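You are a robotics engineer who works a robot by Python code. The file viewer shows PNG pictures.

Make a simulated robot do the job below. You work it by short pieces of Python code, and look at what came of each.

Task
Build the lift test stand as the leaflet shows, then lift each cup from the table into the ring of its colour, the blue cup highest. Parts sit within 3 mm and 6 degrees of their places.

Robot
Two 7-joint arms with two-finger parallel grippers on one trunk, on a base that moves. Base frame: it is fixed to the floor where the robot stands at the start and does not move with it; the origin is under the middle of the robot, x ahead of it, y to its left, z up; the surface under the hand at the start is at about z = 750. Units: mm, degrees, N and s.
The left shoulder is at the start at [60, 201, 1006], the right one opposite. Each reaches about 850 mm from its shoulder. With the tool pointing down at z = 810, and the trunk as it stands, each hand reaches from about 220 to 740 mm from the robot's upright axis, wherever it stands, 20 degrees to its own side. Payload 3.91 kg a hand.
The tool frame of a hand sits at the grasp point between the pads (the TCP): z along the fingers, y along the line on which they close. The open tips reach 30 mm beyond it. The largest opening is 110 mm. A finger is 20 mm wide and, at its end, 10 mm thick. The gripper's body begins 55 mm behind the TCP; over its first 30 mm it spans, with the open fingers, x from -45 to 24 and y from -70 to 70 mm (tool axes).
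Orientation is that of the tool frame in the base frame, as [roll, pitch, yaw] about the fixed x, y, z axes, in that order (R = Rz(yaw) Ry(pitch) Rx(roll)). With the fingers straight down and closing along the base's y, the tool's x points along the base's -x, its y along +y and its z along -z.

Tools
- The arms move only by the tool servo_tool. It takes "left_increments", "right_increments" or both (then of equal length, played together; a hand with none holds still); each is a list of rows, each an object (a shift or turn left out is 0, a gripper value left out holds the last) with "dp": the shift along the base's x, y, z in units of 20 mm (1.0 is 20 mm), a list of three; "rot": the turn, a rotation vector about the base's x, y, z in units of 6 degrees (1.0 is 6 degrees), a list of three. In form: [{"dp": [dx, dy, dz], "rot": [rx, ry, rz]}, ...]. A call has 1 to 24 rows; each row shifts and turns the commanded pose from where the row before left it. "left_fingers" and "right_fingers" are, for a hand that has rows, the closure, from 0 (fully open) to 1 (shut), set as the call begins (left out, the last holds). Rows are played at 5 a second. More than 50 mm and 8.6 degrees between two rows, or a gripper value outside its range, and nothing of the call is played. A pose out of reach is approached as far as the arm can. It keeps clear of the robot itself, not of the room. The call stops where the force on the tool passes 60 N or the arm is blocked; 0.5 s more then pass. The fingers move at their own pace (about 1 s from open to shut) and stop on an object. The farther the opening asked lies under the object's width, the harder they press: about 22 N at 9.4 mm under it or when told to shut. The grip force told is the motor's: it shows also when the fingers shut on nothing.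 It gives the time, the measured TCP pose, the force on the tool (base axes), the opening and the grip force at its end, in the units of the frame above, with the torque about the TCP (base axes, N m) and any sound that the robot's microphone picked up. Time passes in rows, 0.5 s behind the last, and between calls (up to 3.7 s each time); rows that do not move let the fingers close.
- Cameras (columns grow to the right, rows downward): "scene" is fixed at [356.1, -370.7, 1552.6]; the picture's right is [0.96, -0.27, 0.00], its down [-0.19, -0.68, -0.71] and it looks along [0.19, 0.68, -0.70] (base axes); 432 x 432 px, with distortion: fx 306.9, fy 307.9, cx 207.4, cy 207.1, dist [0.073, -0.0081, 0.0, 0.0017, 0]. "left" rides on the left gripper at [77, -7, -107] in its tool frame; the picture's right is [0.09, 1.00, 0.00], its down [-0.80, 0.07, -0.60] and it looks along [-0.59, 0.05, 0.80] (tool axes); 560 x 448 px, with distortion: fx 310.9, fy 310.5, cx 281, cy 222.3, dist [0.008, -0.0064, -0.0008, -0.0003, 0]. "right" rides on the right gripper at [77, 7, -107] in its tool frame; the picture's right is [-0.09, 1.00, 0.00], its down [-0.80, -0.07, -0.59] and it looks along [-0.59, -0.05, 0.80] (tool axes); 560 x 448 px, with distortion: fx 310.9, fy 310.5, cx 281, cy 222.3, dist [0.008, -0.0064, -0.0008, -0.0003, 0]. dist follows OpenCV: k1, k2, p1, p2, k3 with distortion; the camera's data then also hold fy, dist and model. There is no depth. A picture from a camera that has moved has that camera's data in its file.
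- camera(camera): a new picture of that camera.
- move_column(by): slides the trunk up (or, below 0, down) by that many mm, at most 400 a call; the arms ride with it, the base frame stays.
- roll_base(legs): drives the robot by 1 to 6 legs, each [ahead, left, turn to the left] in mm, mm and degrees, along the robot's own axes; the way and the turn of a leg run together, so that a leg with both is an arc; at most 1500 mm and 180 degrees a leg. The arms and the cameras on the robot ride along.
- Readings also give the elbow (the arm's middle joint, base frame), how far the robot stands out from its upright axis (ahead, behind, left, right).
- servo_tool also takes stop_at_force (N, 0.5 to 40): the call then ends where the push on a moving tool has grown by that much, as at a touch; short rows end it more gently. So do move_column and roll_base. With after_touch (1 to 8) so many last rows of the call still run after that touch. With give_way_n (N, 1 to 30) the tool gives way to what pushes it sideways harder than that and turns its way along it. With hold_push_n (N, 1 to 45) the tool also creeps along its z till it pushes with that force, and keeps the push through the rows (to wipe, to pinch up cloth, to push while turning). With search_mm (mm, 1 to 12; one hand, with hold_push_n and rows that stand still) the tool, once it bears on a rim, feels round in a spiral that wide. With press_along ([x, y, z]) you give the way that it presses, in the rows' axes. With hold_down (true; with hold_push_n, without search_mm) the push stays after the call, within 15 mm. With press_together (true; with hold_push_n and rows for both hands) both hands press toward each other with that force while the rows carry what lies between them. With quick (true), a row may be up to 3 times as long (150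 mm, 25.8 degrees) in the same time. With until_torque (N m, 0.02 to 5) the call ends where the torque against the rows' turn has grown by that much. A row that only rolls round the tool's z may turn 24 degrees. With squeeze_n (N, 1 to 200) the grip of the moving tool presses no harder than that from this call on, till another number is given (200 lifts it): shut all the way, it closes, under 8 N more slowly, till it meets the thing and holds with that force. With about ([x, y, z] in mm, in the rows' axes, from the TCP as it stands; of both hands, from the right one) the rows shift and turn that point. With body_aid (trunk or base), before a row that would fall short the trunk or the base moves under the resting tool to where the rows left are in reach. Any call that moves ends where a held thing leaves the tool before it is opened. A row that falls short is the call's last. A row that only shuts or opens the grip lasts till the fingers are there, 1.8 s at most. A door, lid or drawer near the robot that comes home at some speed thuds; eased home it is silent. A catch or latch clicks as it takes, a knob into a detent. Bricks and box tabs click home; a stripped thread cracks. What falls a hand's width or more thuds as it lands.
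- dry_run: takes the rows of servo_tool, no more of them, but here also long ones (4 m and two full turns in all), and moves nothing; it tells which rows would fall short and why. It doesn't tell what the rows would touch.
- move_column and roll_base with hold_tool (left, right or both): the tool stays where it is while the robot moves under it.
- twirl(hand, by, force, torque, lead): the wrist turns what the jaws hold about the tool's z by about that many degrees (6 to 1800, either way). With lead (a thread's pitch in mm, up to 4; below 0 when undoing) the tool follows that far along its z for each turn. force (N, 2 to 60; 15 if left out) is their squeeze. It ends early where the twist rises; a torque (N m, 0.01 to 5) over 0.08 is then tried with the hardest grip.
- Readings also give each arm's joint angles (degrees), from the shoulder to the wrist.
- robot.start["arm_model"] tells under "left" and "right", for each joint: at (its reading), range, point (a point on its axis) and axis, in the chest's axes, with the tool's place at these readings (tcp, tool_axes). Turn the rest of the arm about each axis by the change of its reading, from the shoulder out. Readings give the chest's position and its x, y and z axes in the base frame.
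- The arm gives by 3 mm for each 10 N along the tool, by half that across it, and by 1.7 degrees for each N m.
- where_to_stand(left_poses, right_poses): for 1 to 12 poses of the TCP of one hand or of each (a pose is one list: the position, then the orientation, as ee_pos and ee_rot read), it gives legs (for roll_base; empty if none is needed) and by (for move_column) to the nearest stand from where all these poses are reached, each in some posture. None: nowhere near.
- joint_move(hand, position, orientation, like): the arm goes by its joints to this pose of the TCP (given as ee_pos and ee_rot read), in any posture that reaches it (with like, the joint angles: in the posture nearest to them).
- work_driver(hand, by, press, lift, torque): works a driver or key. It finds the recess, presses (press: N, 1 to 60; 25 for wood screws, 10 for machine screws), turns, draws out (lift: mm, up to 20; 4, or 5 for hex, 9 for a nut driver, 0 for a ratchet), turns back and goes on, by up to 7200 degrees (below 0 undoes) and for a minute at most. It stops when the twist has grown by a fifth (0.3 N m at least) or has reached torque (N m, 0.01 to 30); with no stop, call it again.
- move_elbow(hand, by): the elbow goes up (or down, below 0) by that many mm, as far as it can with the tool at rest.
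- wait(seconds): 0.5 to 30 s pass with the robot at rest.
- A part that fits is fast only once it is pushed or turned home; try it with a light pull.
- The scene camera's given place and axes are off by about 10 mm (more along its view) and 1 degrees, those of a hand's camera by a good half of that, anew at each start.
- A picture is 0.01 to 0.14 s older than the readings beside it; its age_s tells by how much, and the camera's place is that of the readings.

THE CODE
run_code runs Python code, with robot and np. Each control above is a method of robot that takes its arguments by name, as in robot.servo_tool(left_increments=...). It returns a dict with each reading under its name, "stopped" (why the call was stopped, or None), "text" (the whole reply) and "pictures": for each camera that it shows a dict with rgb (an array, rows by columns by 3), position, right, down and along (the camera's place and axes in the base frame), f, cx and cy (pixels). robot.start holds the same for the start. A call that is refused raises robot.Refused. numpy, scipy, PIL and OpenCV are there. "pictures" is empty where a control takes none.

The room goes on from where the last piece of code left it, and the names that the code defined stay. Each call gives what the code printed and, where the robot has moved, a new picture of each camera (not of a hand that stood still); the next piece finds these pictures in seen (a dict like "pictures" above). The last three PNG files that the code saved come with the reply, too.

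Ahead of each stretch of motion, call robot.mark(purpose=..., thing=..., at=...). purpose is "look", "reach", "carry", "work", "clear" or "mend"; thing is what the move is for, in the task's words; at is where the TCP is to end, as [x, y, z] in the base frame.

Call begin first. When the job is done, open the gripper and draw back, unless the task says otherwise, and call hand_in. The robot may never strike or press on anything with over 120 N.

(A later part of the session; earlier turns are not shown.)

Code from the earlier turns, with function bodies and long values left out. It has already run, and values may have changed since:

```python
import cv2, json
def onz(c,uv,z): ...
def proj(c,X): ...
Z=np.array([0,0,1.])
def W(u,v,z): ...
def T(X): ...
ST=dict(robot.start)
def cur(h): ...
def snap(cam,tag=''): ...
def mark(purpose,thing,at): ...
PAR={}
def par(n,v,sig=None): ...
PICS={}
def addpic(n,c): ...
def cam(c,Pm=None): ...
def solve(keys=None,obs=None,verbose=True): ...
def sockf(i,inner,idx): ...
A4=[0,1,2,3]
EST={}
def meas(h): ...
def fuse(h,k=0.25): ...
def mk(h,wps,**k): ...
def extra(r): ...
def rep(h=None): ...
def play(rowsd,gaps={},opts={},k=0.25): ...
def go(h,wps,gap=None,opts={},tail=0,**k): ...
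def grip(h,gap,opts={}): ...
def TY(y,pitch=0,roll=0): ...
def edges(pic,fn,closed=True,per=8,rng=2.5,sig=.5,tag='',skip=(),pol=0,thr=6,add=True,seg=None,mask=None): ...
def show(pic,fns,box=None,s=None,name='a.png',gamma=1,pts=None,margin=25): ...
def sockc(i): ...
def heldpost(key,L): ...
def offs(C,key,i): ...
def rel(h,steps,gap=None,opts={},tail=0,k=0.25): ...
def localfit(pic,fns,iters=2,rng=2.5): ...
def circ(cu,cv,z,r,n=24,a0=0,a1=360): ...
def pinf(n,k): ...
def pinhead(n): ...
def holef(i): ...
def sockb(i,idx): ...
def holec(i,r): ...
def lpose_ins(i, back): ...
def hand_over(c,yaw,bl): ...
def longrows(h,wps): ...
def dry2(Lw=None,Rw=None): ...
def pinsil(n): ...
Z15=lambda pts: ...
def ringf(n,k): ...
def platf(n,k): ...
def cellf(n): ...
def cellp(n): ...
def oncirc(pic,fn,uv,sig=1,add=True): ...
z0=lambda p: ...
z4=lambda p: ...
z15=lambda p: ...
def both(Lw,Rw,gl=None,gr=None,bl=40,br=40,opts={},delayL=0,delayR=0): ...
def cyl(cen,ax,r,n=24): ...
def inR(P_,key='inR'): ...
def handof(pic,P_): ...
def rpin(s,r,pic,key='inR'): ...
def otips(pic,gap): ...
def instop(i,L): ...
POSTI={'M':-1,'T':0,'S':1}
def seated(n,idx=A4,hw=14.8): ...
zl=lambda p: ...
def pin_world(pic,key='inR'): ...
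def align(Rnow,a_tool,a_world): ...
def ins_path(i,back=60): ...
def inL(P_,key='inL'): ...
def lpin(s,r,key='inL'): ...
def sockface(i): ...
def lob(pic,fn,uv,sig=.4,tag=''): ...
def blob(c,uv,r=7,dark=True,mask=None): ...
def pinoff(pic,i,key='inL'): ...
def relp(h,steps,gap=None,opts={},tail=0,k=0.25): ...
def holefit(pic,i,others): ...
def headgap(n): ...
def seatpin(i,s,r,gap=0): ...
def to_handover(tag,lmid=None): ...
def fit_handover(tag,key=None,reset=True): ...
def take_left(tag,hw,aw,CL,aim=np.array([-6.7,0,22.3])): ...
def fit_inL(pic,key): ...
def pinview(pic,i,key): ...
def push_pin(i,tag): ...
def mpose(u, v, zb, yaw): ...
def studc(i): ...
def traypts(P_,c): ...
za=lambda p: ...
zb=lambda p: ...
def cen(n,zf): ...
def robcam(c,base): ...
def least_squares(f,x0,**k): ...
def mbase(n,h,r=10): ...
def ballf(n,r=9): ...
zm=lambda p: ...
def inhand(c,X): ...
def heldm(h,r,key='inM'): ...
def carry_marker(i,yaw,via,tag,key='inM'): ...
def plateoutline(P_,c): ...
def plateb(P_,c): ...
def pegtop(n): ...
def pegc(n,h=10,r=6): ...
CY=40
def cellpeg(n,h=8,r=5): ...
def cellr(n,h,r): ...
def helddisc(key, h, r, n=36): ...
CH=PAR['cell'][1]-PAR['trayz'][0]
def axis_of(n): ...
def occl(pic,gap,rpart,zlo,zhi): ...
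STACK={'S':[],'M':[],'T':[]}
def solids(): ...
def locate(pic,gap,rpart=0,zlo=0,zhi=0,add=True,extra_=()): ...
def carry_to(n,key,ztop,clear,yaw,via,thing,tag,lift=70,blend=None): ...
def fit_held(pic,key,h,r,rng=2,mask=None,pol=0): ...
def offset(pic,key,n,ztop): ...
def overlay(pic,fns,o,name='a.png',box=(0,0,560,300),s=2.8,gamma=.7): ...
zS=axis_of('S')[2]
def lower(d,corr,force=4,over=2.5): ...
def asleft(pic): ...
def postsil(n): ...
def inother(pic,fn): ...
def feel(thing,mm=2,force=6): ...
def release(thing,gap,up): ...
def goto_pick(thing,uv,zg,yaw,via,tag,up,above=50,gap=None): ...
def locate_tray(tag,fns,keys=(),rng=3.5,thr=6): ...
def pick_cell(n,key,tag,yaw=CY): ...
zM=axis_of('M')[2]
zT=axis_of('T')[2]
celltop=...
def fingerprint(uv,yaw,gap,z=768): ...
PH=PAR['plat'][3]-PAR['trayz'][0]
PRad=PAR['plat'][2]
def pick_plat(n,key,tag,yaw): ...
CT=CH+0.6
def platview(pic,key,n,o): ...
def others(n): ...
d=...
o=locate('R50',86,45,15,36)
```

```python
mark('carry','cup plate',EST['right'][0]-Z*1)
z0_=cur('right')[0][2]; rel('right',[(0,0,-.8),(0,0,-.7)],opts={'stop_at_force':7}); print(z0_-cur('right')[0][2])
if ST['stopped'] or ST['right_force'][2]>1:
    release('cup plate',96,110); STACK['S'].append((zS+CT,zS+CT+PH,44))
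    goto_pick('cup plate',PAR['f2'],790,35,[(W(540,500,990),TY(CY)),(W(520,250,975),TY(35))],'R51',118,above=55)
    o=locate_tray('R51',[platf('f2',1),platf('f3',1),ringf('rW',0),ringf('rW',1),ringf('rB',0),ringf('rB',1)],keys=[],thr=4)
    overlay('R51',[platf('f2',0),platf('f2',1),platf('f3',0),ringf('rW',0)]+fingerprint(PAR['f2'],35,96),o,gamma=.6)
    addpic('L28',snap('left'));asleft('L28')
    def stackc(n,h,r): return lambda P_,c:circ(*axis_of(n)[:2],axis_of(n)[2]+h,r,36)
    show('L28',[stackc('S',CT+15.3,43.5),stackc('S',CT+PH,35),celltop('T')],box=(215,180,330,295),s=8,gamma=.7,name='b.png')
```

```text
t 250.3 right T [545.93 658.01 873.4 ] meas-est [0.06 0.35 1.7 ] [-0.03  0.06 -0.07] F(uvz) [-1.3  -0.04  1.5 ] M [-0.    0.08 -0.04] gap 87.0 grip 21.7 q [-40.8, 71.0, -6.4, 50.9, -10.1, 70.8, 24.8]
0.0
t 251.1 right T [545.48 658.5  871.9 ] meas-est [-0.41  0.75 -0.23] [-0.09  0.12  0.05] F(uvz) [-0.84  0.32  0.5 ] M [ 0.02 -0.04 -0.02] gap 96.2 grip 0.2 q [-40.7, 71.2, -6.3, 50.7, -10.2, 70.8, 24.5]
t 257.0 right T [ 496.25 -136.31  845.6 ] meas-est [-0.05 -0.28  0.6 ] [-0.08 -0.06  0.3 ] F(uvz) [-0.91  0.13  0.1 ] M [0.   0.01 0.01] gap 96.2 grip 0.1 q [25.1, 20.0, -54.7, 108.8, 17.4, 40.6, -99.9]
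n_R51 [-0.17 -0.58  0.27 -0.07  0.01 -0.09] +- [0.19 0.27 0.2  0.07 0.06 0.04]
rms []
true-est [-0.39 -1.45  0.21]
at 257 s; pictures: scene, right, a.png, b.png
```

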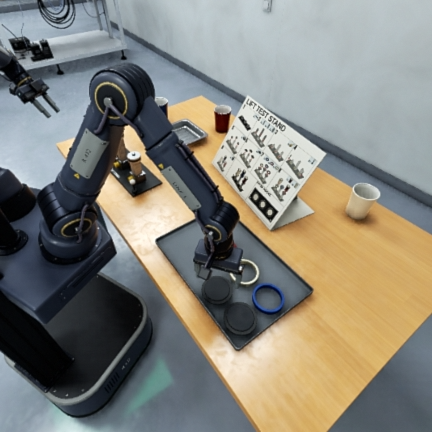

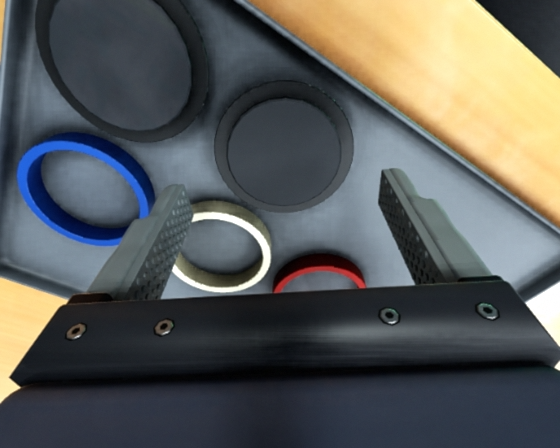

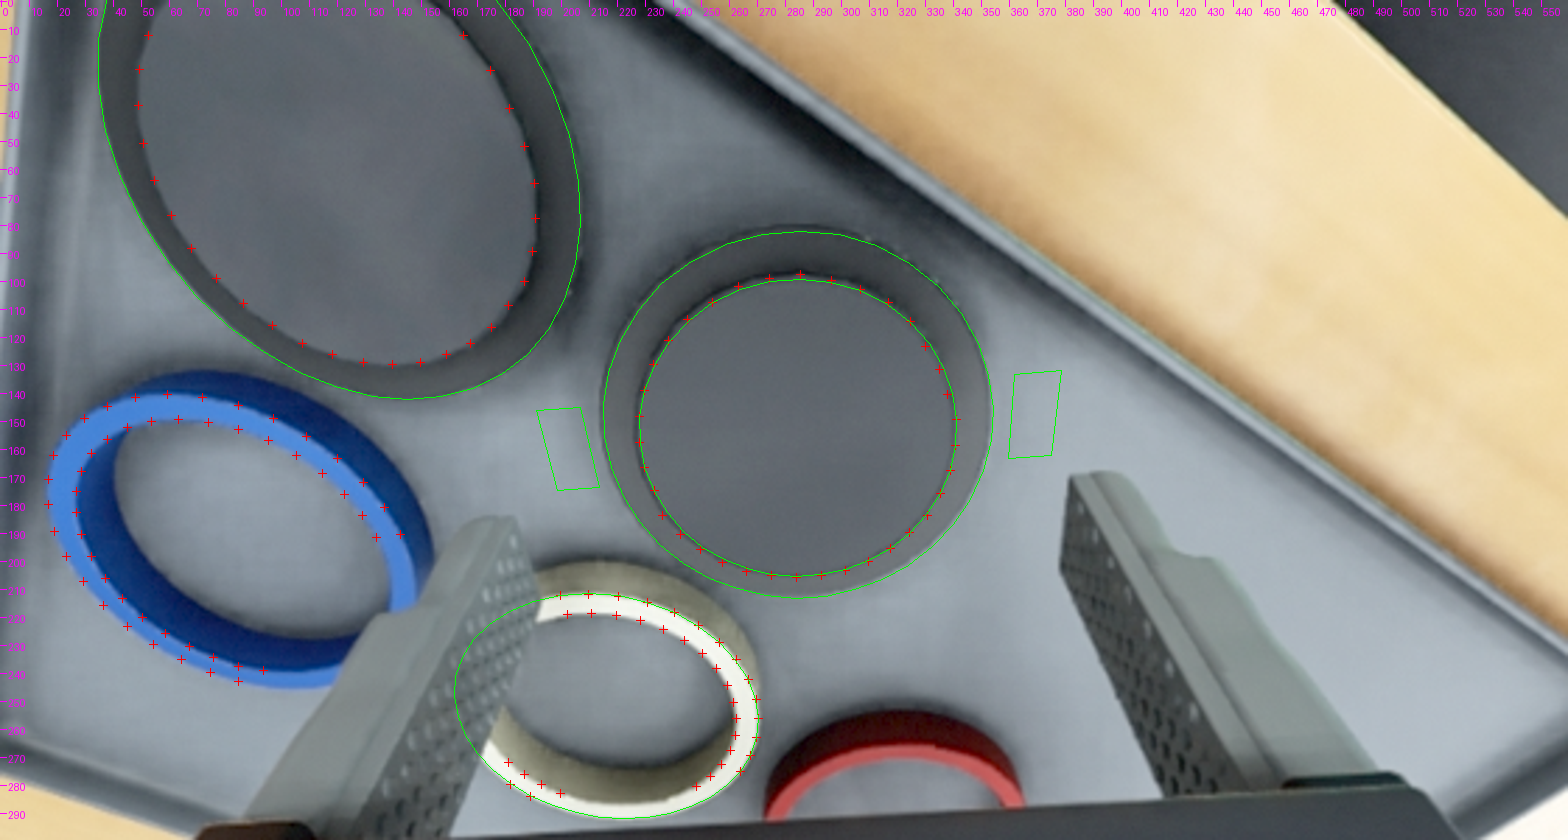

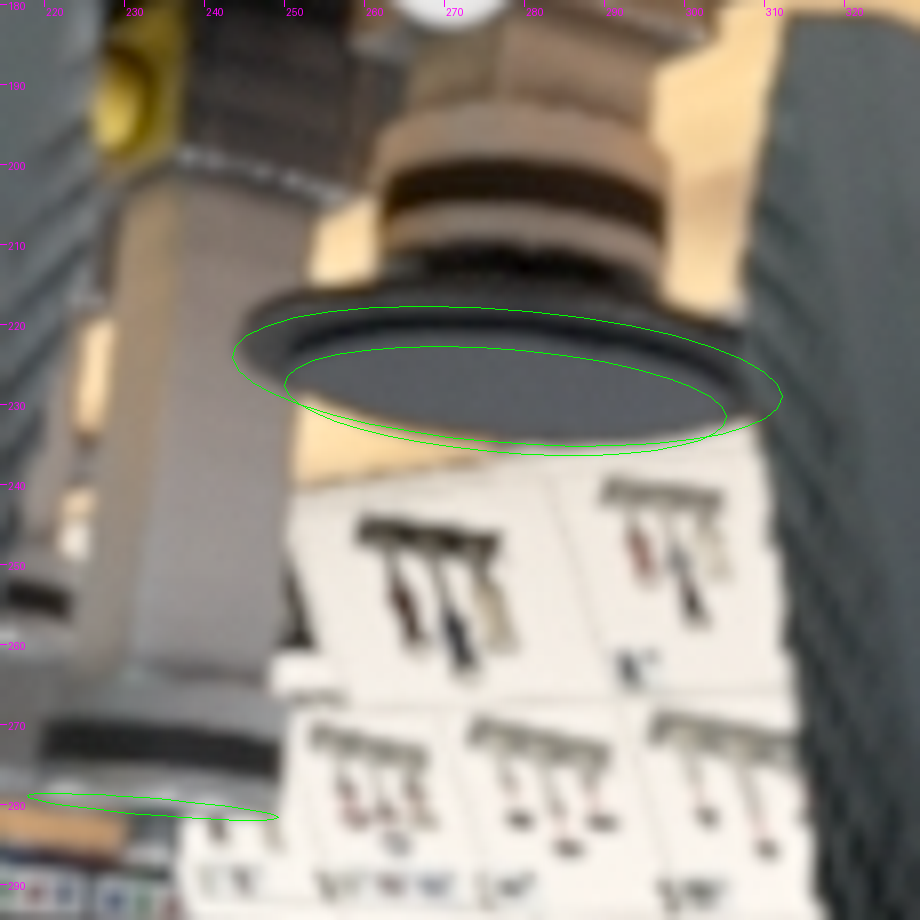

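```python
print('rim',T(onz(cam(PICS['R51']),[(8,0),(2,50),(246,0),(400,111),(555,224)],768.5)).round(1).tolist())
if pick_plat('f2','g2','R52',35):
    carry_to('M','g2',zM+CT,14,CY,[],'cup plate','R53',lift=130)
    o=locate('R53',86,45,15,36,extra_=others('M')); fit_held('R53','g2',PH,PRad); d=offset('R53','g2','M',zM+CT); platview('R53','g2','M',o)
```

```text
rim [[495.6, -292.7, 768.5], [521.4, -294.1, 768.5], [437.2, -192.8, 768.5], [438.9, -91.9, 768.5], [442.4, 63.0, 768.5]]
t 258.4 right T [ 497.66 -136.84  788.6 ] meas-est [ 1.36 -0.81 -0.9 ] [-0.08 -0.06  0.3 ] F(uvz) [-0.61 -0.2  -1.1 ] M [-0.04 -0.02 -0.01] gap 96.2 grip 0.1 q [35.3, 27.8, -45.4, 109.3, 26.2, 33.0, -107.1]
t 259.6 right T [ 497.11 -136.31  788.8 ] meas-est [ 0.47 -0.08 -0.48] [-0.04  0.1  -0.18] F(uvz) [0.01 0.32 1.4 ] M [-0.   -0.01 -0.01] gap 87.3 grip 21.9 q [35.2, 27.8, -45.6, 109.2, 26.1, 33.1, -106.5]
g2 [ 0.46  0.32 34.54 -0.36 -0.01] +- [0.25 0.11 0.27 0.4  0.26]
rms []
t 264.5 right T [551.71 425.77 926.1 ] meas-est [ 0.93 -0.99 -1.27] [ 0.06 -0.08  0.1 ] F(uvz) [-0.62  0.34 -1.3 ] M [0.01 0.03 0.  ] gap 87.3 grip 22.6 q [-36.7, 34.5, -15.8, 99.0, -11.5, 55.8, 12.1]
n_R53 [-0.3  -0.66  0.12  0.02  0.03 -0.02] +- [0.4  0.34 0.35 0.07 0.07 0.06]
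rms []
[('plate1', 1), ('plate2', 2), ('plate3', 22), ('sockM', 3), ('sockS', 4)]
g2 [ 0.16  0.31 34.31 -0.59  0.06] +- [0.25 0.12 0.27 0.4  0.27]
rms []
to go [ -0.17   0.81 -12.95] hand true-est [-0.35 -0.78 -0.97]
at 265 s; pictures: scene, right, a.png
```

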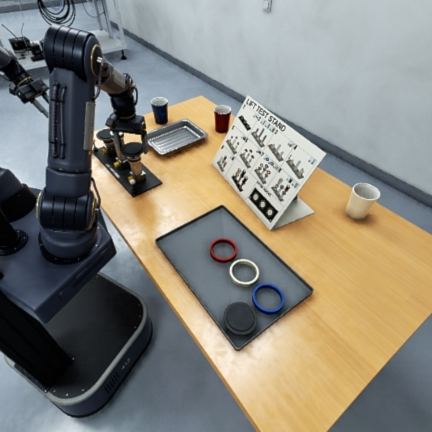

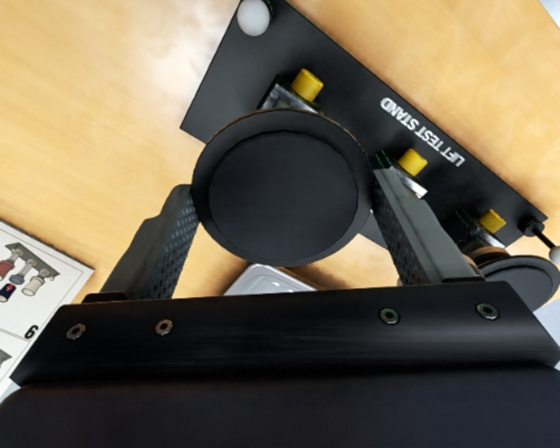

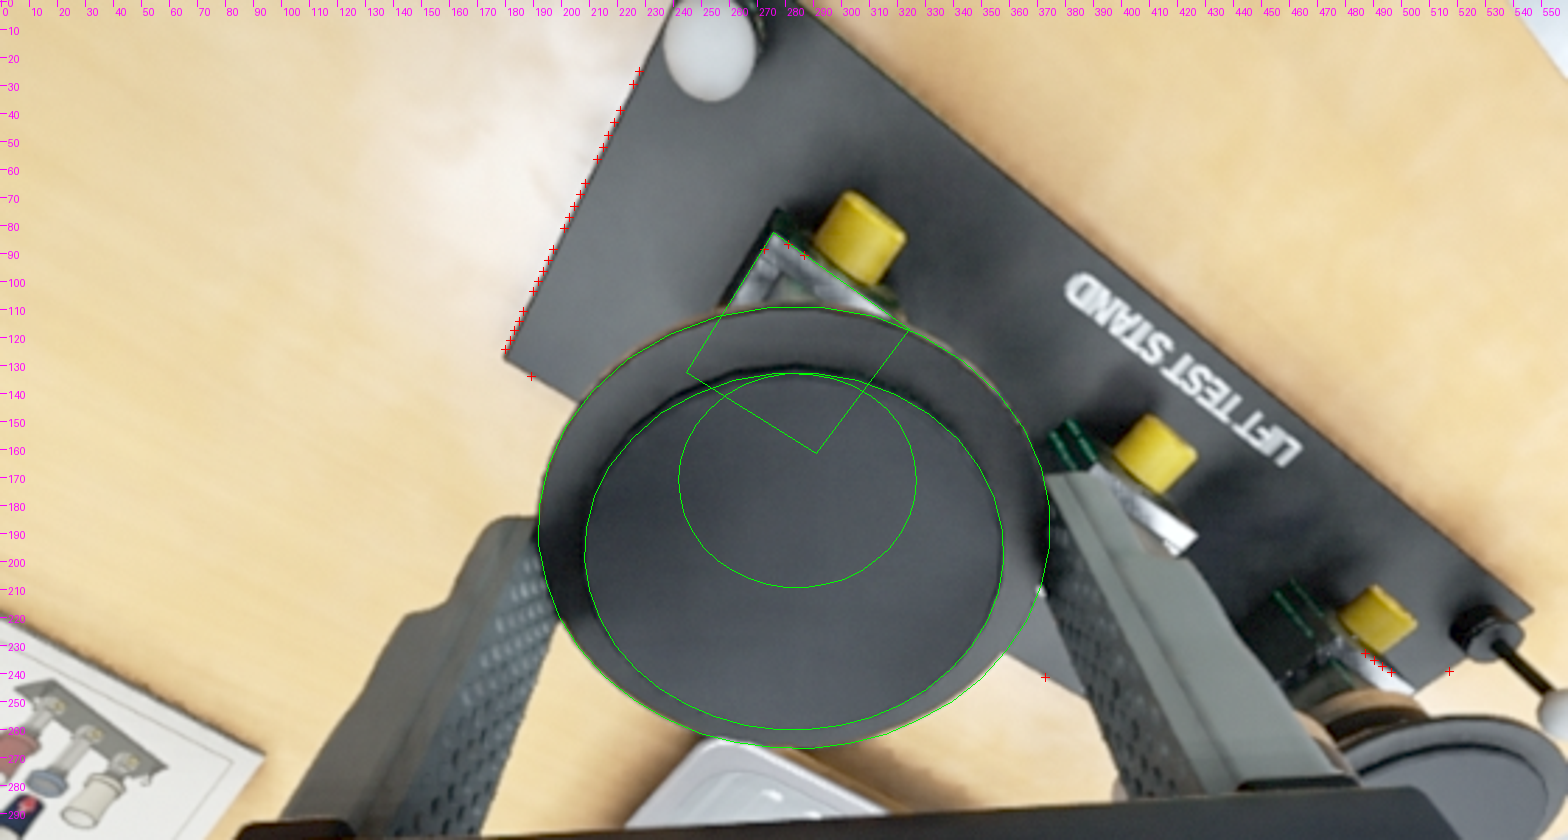

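```python
mark('carry','cup plate',EST['right'][0]+W(*d))
left_=lower(d,(-0.2,0.55),force=8,over=1.8)
addpic('R54',snap('right'))
o=locate('R54',86,45,15,36); fit_held('R54','g2',PH,PRad); d2=offset('R54','g2','M',zM+CT)
if abs(d2[2])<1.6:
    release('cup plate',94,55); STACK['M'].append((zM+CT,zM+CT+PH,44))
    goto_pick('cup plate',PAR['f3'],790,42,[],'R55',62,above=55)
    o=locate_tray('R55',[platf('f3',1),ringf('rW',0),ringf('rW',1),ringf('rB',0),ringf('rB',1)],keys=['f3'],thr=4)
    overlay('R55',[platf('f3',0),platf('f3',1),ringf('rB',0)]+fingerprint(PAR['f3'],42,94),o,gamma=.6)
```

```text
t 266.3 right T [550.95 427.13 912.9 ] meas-est [0.13 0.07 0.59] [ 0.19 -0.07  0.08] F(uvz) [-0.24  1.05  0.5 ] M [0.05 0.05 0.02] gap 87.3 grip 21.8 q [-36.1, 35.8, -15.7, 99.8, -11.5, 53.6, 12.1]
went down 13.2 of 12.9
n_R54 [-0.05 -0.81  0.01 -0.02  0.03 -0.02] +- [0.43 0.32 0.32 0.06 0.07 0.06]
rms []
[('plate1', 2), ('plate2', 3), ('plate3', 22), ('sockS', 6)]
g2 [ 0.26  0.34 34.27 -0.52  0.08] +- [0.25 0.12 0.27 0.38 0.27]
rms []
to go [-0.04  1.12 -0.23] hand true-est [-0.2  -1.61  0.87]
t 267.1 right T [550.6 424.8 911.5] meas-est [-0.25 -2.28 -0.96] [0.08 0.02 0.06] F(uvz) [ 0.3  -0.33  0.6 ] M [-0.01  0.03  0.  ] gap 93.9 grip 0.0 q [-36.0, 35.8, -15.7, 99.9, -11.5, 53.5, 12.0]
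t 272.1 right T [ 494.32 -233.93  846.  ] meas-est [0.1  2.08 1.  ] [-0.22 -0.06 -0.4 ] F(uvz) [ 0.18  0.47 -0.4 ] M [ 0.02  0.02 -0.01] gap 93.9 grip 0.0 q [43.7, 28.4, -49.6, 91.1, 25.8, 51.1, -118.5]
n_R55 [ 0.05  0.37 -0.42 -0.01  0.02 -0.01] +- [0.34 0.38 0.34 0.07 0.07 0.07]
f3 [ 494.27 -236.04] +- [0.23 0.22]
rms []
true-est [0.47 1.55 0.41]
at 272 s; pictures: scene, right, a.png
```

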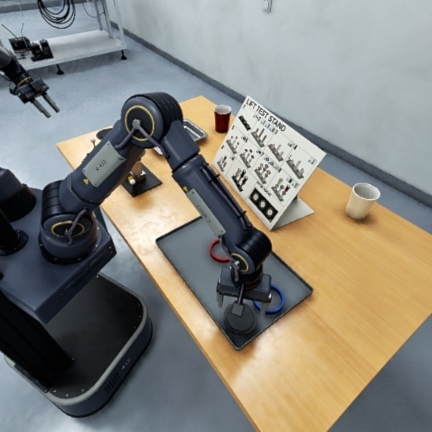

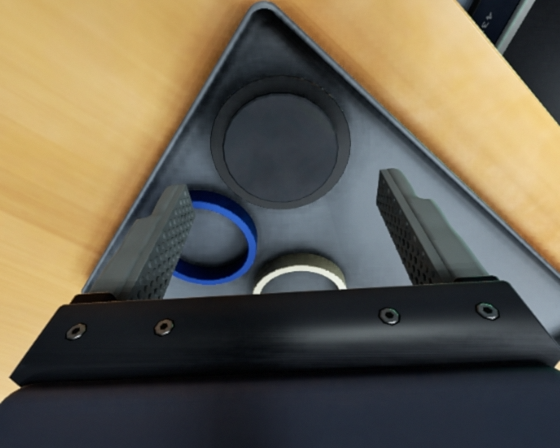

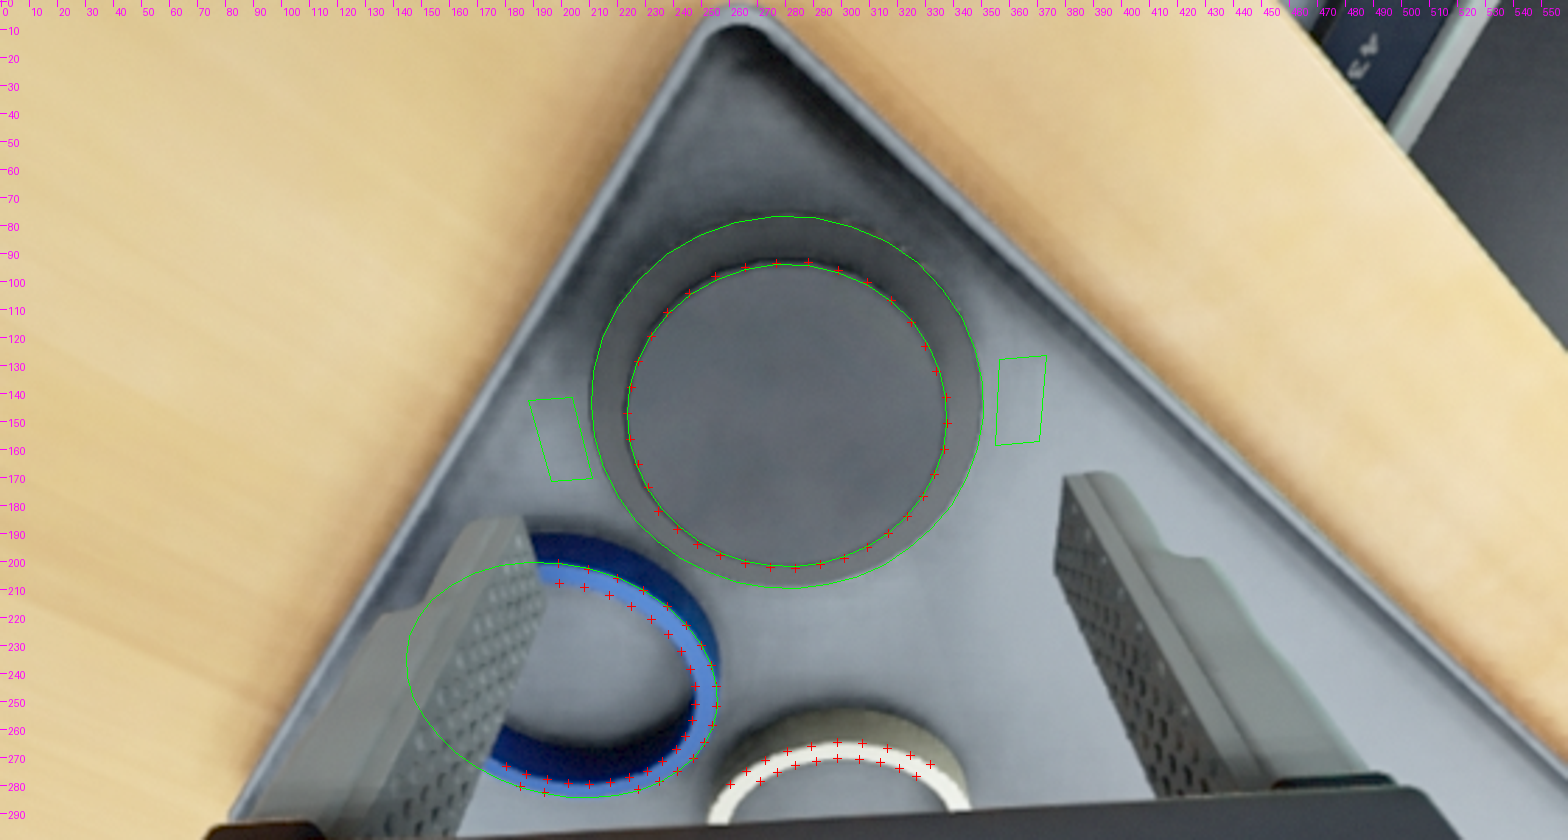

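```python
def plattop(n): return stackc(n,CT+PH,PRad)
def others(n): return [((celltop(m) if len(STACK[m])==1 else plattop(m)),[m+'stack0',m+'stack1',m+'post',m+'sock',m+'pin']) for m in 'SMT' if m!=n and len(STACK[m]) in(1,2)]
if pick_plat('f3','g3','R56',42):
    carry_to('T','g3',zT+CT,14,CY,[(W(525,200,990),TY(CY))],'cup plate','R57',lift=70)
    o=locate('R57',86,45,15,36,extra_=others('T')); fit_held('R57','g3',PH,PRad); d=offset('R57','g3','T',zT+CT)
    overlay('R57',[helddisc('g3',PH,PRad),helddisc('g3',15.3,43.5),sockf(0,0,A4),celltop('T'),plattop('S'),plattop('M')],o,gamma=.6)
```

```text
t 273.5 right T [ 495.17 -236.5   790.4 ] meas-est [ 0.9  -0.45  0.9 ] [-0.13  0.15 -0.3 ] F(uvz) [ 0.1  -0.57  0.  ] M [ 0.01 -0.01 -0.01] gap 93.9 grip 0.0 q [48.4, 35.2, -45.7, 91.2, 32.1, 45.3, -122.9]
t 274.6 right T [ 495.32 -236.66  790.1 ] meas-est [ 0.83 -0.5   0.38] [-0.09  0.25 -0.23] F(uvz) [0.66 0.61 0.  ] M [-0.05 -0.02  0.  ] gap 86.2 grip 22.1 q [48.3, 35.3, -45.7, 91.1, 32.0, 45.4, -122.7]
g3 [ 1.73  0.31 34.81 -0.73  0.13] +- [0.3  0.12 0.3  0.52 0.28]
rms []
t 280.4 right T [550.01 544.32 967.8 ] meas-est [ 1.12  1.65 -0.2 ] [ 0.14 -0.01 -0.1 ] F(uvz) [-0.32  0.01 -1.  ] M [ 0.01 -0.    0.  ] gap 86.2 grip 21.5 q [-42.1, 47.1, -12.3, 74.4, -8.2, 70.3, 18.5]
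n_R57 [ 0.46 -1.98  0.15  0.06  0.05 -0.03] +- [0.32 0.28 0.32 0.07 0.07 0.05]
rms [('R57', 'sockM', 1.2)]
[('plate2', 3), ('sockM', 2), ('sockT', 11), ('sockS', 2), ('x', 6), ('x', 11)]
g3 [ 1.64  0.27 34.85 -0.7  -0.28] +- [0.28 0.11 0.29 0.43 0.3 ]
rms []
to go [ -0.04   0.58 -13.58] hand true-est [-0.27 -1.09 -0.33]
at 280 s; pictures: scene, right, a.png
```

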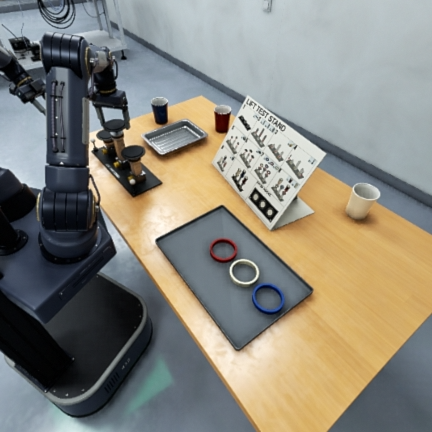

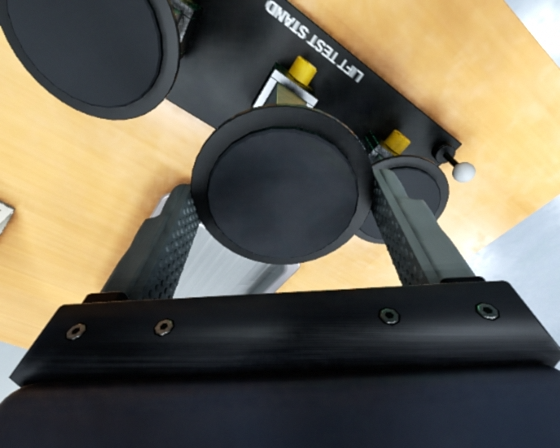

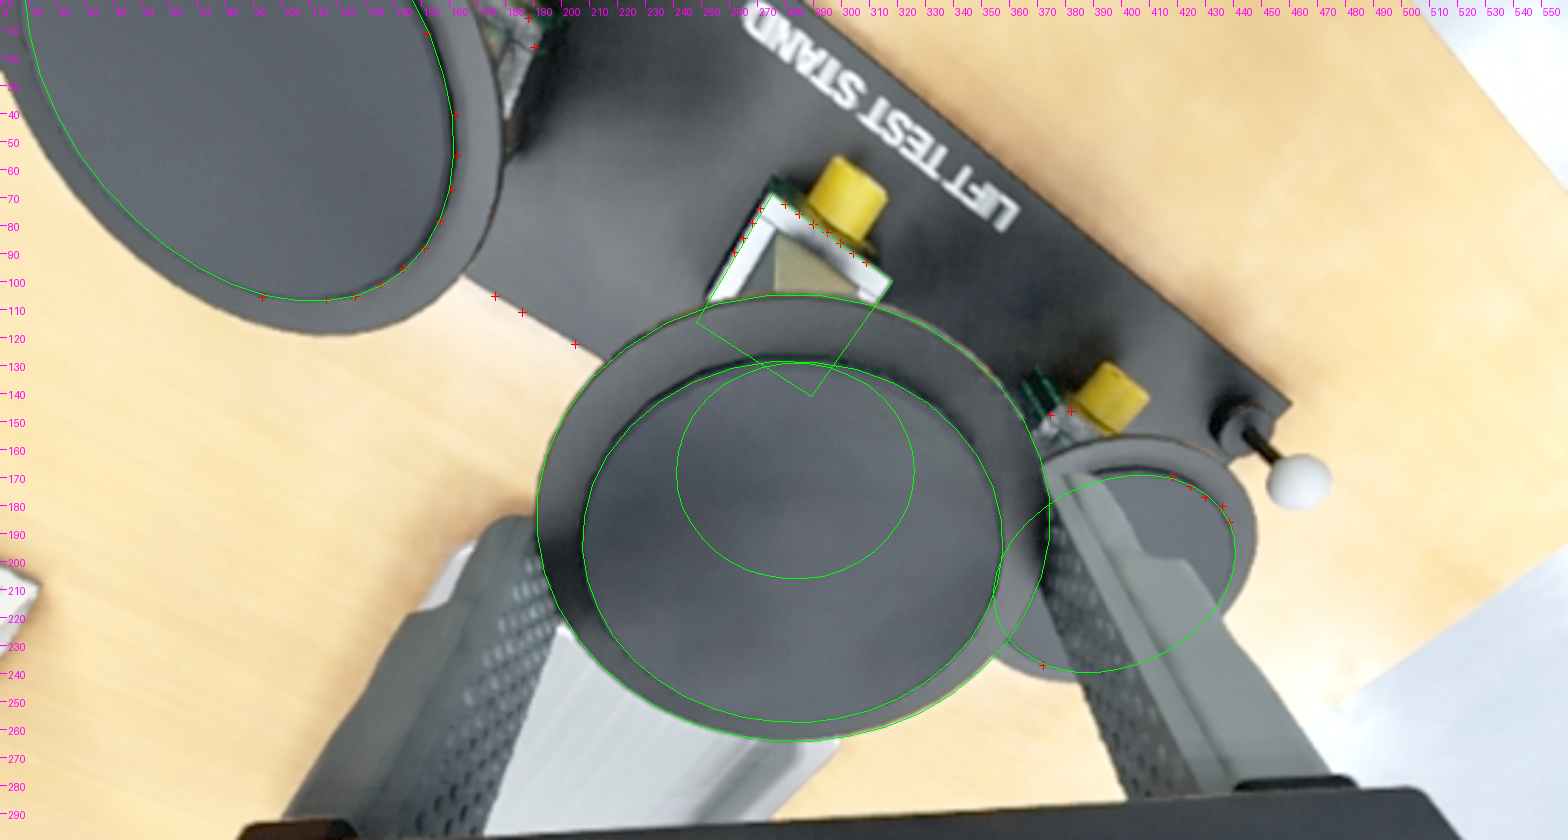

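```python
mark('carry','cup plate',EST['right'][0]+W(*d))
left_=lower(d,(-0.1,0.3),force=8,over=1.8)
addpic('R58',snap('right'))
o=locate('R58',86,45,15,36,extra_=others('T')); fit_held('R58','g3',PH,PRad); d2=offset('R58','g3','T',zT+CT)
if abs(d2[2])<1.6:
    release('cup plate',96,55); STACK['T'].append((zT+CT,zT+CT+PH,44))
    goto_pick('white ring',PAR['rW'],789.5,45,[(W(560,330,1010),TY(CY))],'R59',58,above=55)
    o=locate_tray('R59',[ringf(n,k) for n in('rW','rB','rR') for k in(0,1)],keys=[],thr=8)
    overlay('R59',[ringf(n,0) for n in('rW','rB','rR')]+fingerprint(PAR['rW'],45,96),o,gamma=.7)
```

```text
t 282.2 right T [549.72 544.11 954.9 ] meas-est [0.65 0.73 2.33] [-0.04  0.   -0.18] F(uvz) [-0.08 -0.5   2.3 ] M [-0.09  0.    0.03] gap 86.2 grip 22.1 q [-41.7, 48.0, -12.3, 75.6, -8.3, 68.1, 18.6]
went down 12.9 of 13.6
n_R58 [-0.11 -1.94 -0.12  0.07  0.03 -0.04] +- [0.29 0.27 0.32 0.07 0.06 0.05]
rms [('R58', 'sockM', 1.1)]
[('plate2', 3), ('sockM', 3), ('sockT', 8), ('sockS', 2), ('x', 6), ('x', 11)]
g3 [ 1.72  0.19 34.73 -0.7  -0.44] +- [0.29 0.12 0.31 0.44 0.35]
rms []
to go [0.08 1.17 0.03] hand true-est [-0.46 -1.97  0.73]
t 283.0 right T [549.44 544.22 951.5 ] meas-est [ 0.21  0.65 -1.65] [-0.15  0.16 -0.03] F(uvz) [ 0.15 -0.16 -0.1 ] M [ 0.01 -0.01  0.02] gap 96.8 grip 0.1 q [-41.8, 48.2, -12.3, 75.4, -8.3, 68.3, 18.6]
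t 287.6 right T [ 595.88 -140.28  846.1 ] meas-est [-0.42 -1.36  1.6 ] [ 0.28  0.14 -0.1 ] F(uvz) [-0.7  -1.02 -1.2 ] M [-0.   -0.01 -0.03] gap 96.8 grip 0.0 q [33.1, 26.9, -37.0, 91.9, 10.2, 48.1, -92.9]
n_R59 [ 0.35 -0.61  0.23  0.03  0.03  0.1 ] +- [0.26 0.23 0.17 0.06 0.07 0.05]
rms []
true-est [-0.29 -1.31  0.8 ]
at 288 s; pictures: scene, right, a.png
```

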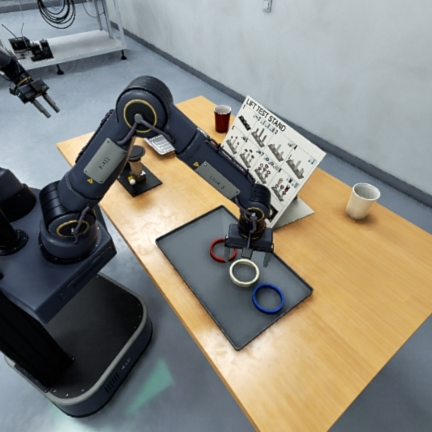

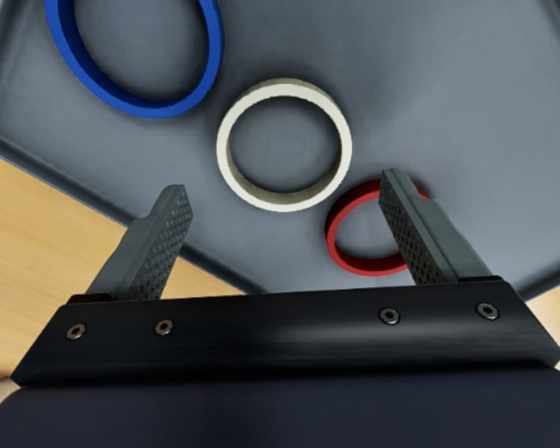

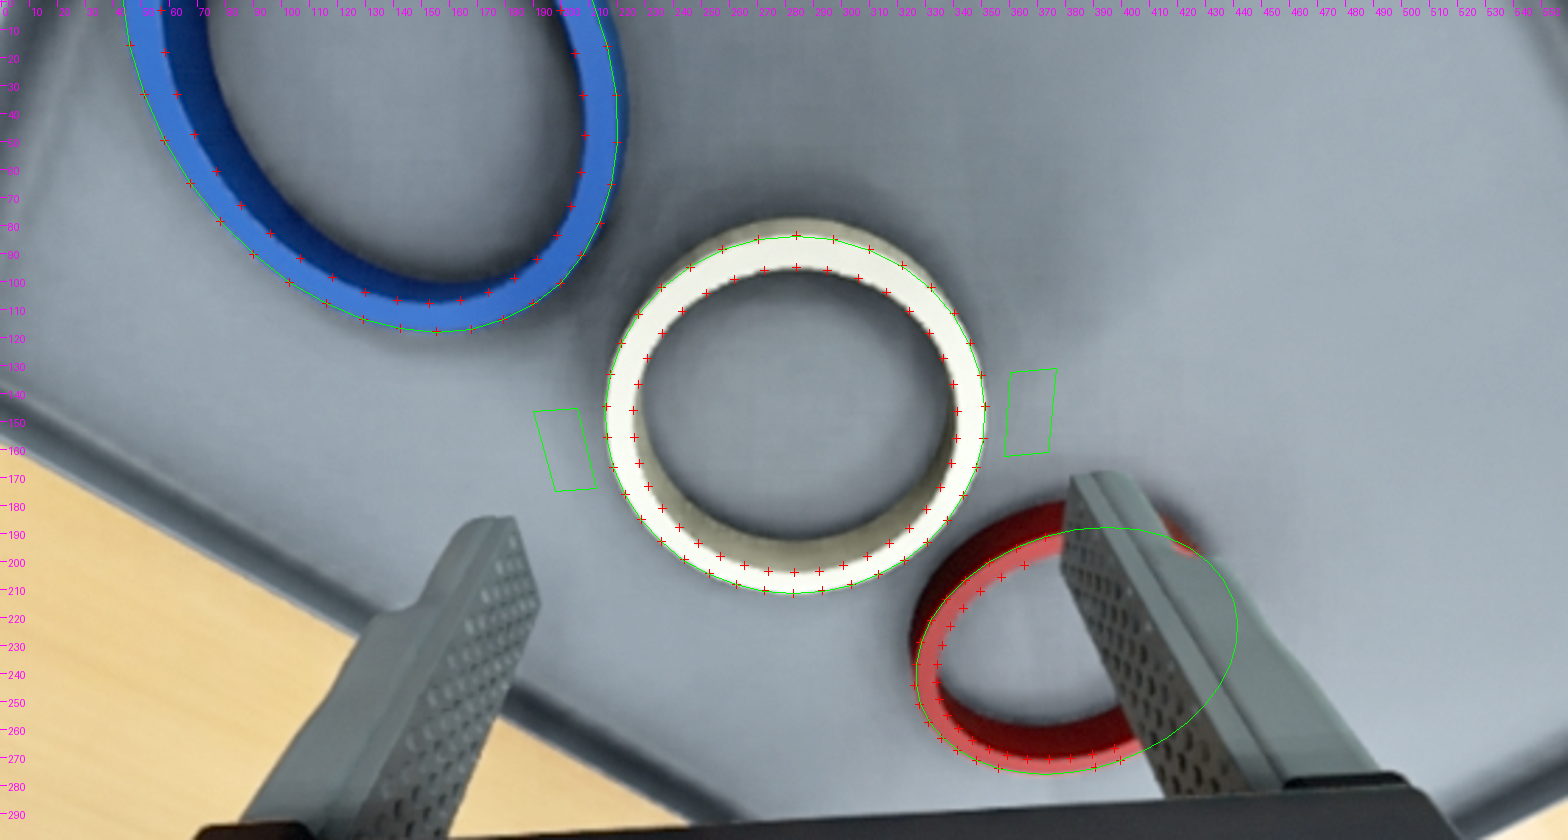

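```python
RH=PAR['ring'][2]-PAR['trayz'][0]; RO,RI=PAR['ring'][:2]; FL=CT+14.8
def fit_ring(pic,key,rng=2):
    for it in range(2):
        o=[edges(pic,helddisc(key,RH,r),per=1,rng=rng,add=False,thr=8,mask=lambda q:abs(q[0]-282)<80) for r in(RO,RI)]; solve([key],o,verbose=(it==1))
def pick_ring(n,key,tag,yaw,thing):
    u,v=PAR[n]; mark('reach',thing,W(u,v,789.5))
    go('right',[(W(u,v,789.5),TY(yaw))],v=25); grip('right',0); addpic(tag,snap('right'))
    par(key,list(inhand(PICS[tag],W(u,v,PAR['trayz'][0]))*[1,0,1])+[0,0],np.array([1.5,.3,.4,.4,.3]))
    fit_ring(tag,key,3)
    return 82<ST['right_finger_gap']<87
def ringcheck(pic,key,n):
    C=cam(PICS[pic]); m=occl(pic,85,0,0,0)
    for z in (0,RH):
        for r in (RO,RI,(RO+RI)/2): cv2.polylines(m,[proj(C,helddisc(key,z,r)(PAR,C)).round().astype(np.int32)],True,1,9)
    o=locate(pic,85,43.5,18,36,extra_=others(n)); fit_ring(pic,key)
    d=offset(pic,key,n,axis_of(n)[2]+FL)
    overlay(pic,[helddisc(key,RH,RO),helddisc(key,RH,RI),helddisc(key,0,RI),plattop(n),stackc(n,FL,43.5),sockf(POSTI[n],0,A4)],o,gamma=.6,box=(130,50,440,290),s=5); return d
if pick_ring('rW','q1','R60',45,'white ring'):
    carry_to('S','q1',zS+FL,10,CY,[(W(560,300,1000),TY(CY)),(W(546,655,1000),TY(CY))],'white ring','R61',lift=70,blend=[35,60,30,15])
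    d=ringcheck('R61','q1','S')
```

```text
t 289.6 right T [ 596.25 -138.18  789.7 ] meas-est [-0.05  0.74  0.2 ] [ 0.21  0.07 -0.2 ] F(uvz) [ 0.4   0.49 -0.2 ] M [-0.02 -0.    0.02] gap 96.8 grip 0.1 q [37.7, 33.4, -33.2, 92.6, 13.8, 40.9, -95.4]
t 290.9 right T [ 595.95 -137.85  791.6 ] meas-est [-0.34  0.89  2.05] [ 0.09 -0.16 -0.15] F(uvz) [ 0.12 -0.26  1.6 ] M [ 0.03  0.03 -0.01] gap 83.8 grip 21.9 q [37.6, 33.2, -33.3, 92.9, 13.7, 40.7, -95.3]
q1 [ 0.41 -0.04 36.12 -0.21  0.2 ] +- [0.19 0.09 0.27 0.28 0.23]
rms []
t 296.8 right T [544.7  657.29 899.4 ] meas-est [-0.77  0.25 -0.81] [-0.28  0.02  0.  ] F(uvz) [-0.6   0.12 -0.5 ] M [ 0.02 -0.01  0.  ] gap 83.8 grip 22.1 q [-44.2, 69.9, -13.3, 49.0, -3.4, 74.2, 21.5]
n_R61 [ 0.05  0.43 -0.1   0.01 -0.    0.01] +- [0.4  0.21 0.31 0.06 0.07 0.08]
rms []
[('plate1', 3), ('sockT', 3), ('x', 1)]
q1 [ 0.32 -0.04 36.22 -0.17  0.15] +- [0.19 0.09 0.27 0.27 0.23]
rms []
to go [ 0.6  -0.16 -9.24] hand true-est [-0.46  0.24 -0.46]
at 297 s; pictures: scene, right, a.png
```

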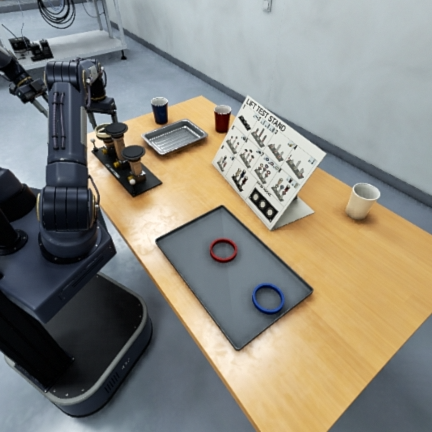

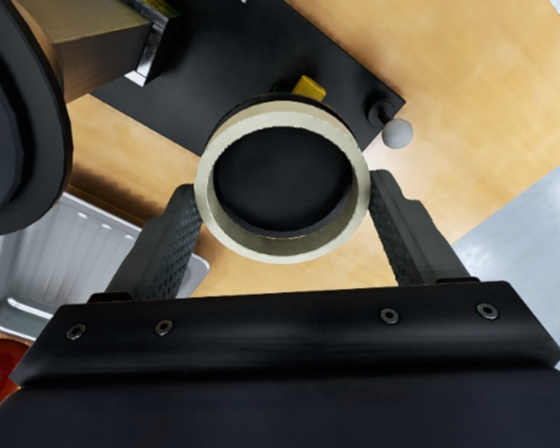

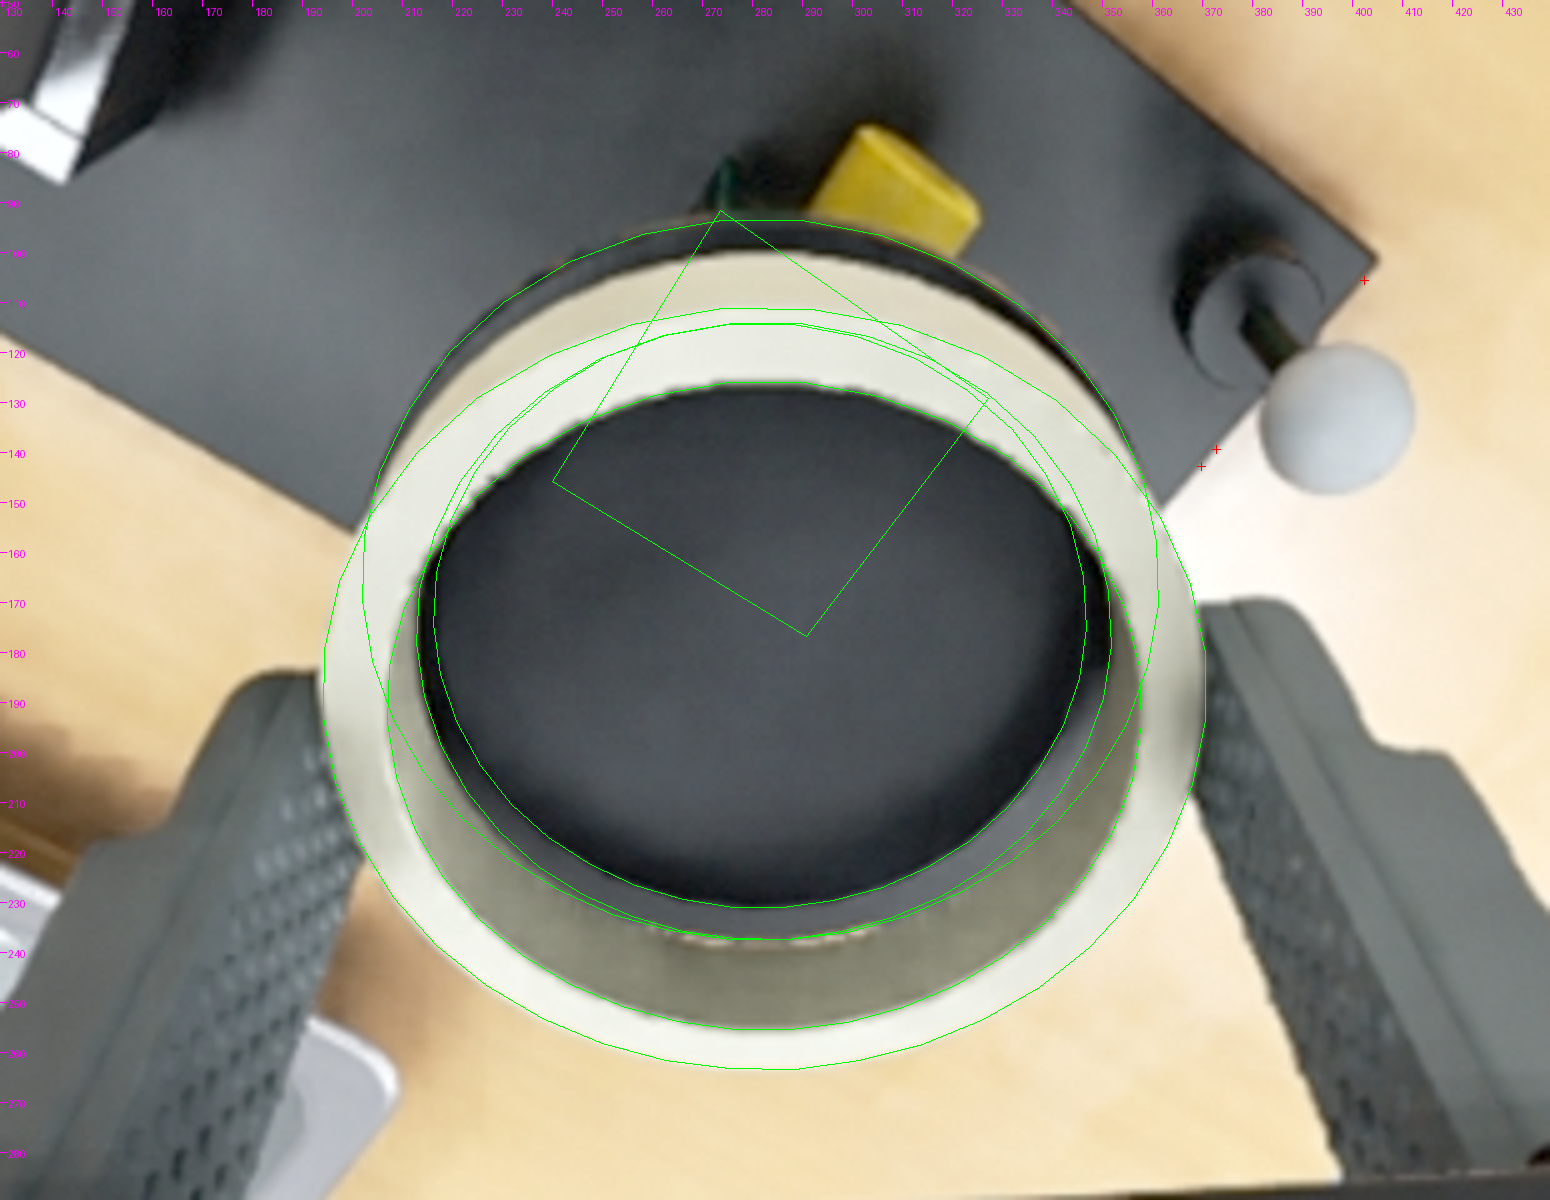

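```python
mark('carry','white ring',EST['right'][0]+W(*d))
left_=lower(d,(0.4,-0.1),force=4,over=1.8)
addpic('R62',snap('right')); d2=ringcheck('R62','q1','S')
addpic('L29',snap('left'));asleft('L29')
show('L29',[stackc('S',FL,43.5),stackc('S',FL+RH,RO),stackc('T',FL,43.5)],box=(205,180,330,295),s=8,gamma=.7,name='b.png')
```

```text
t 298.5 right T [545.38 657.68 889.7 ] meas-est [-0.3   0.67  0.72] [-0.15 -0.06  0.  ] F(uvz) [0.96 0.28 0.  ] M [0.04 0.01 0.01] gap 83.8 grip 22.0 q [-44.0, 70.4, -13.3, 49.7, -3.4, 72.9, 21.5]
went down 9.7 of 9.2
n_R62 [ 0.07 -0.17 -0.02 -0.01 -0.    0.  ] +- [0.76 0.5  0.39 0.07 0.08 0.08]
rms []
[('plate1', 3)]
q1 [ 0.26 -0.06 36.29 -0.23  0.11] +- [0.19 0.09 0.26 0.27 0.23]
rms []
to go [ 0.18 -0.27  1.3 ] hand true-est [-0.47  0.23 -0.07]
at 299 s; pictures: scene, right, a.png, b.png
```

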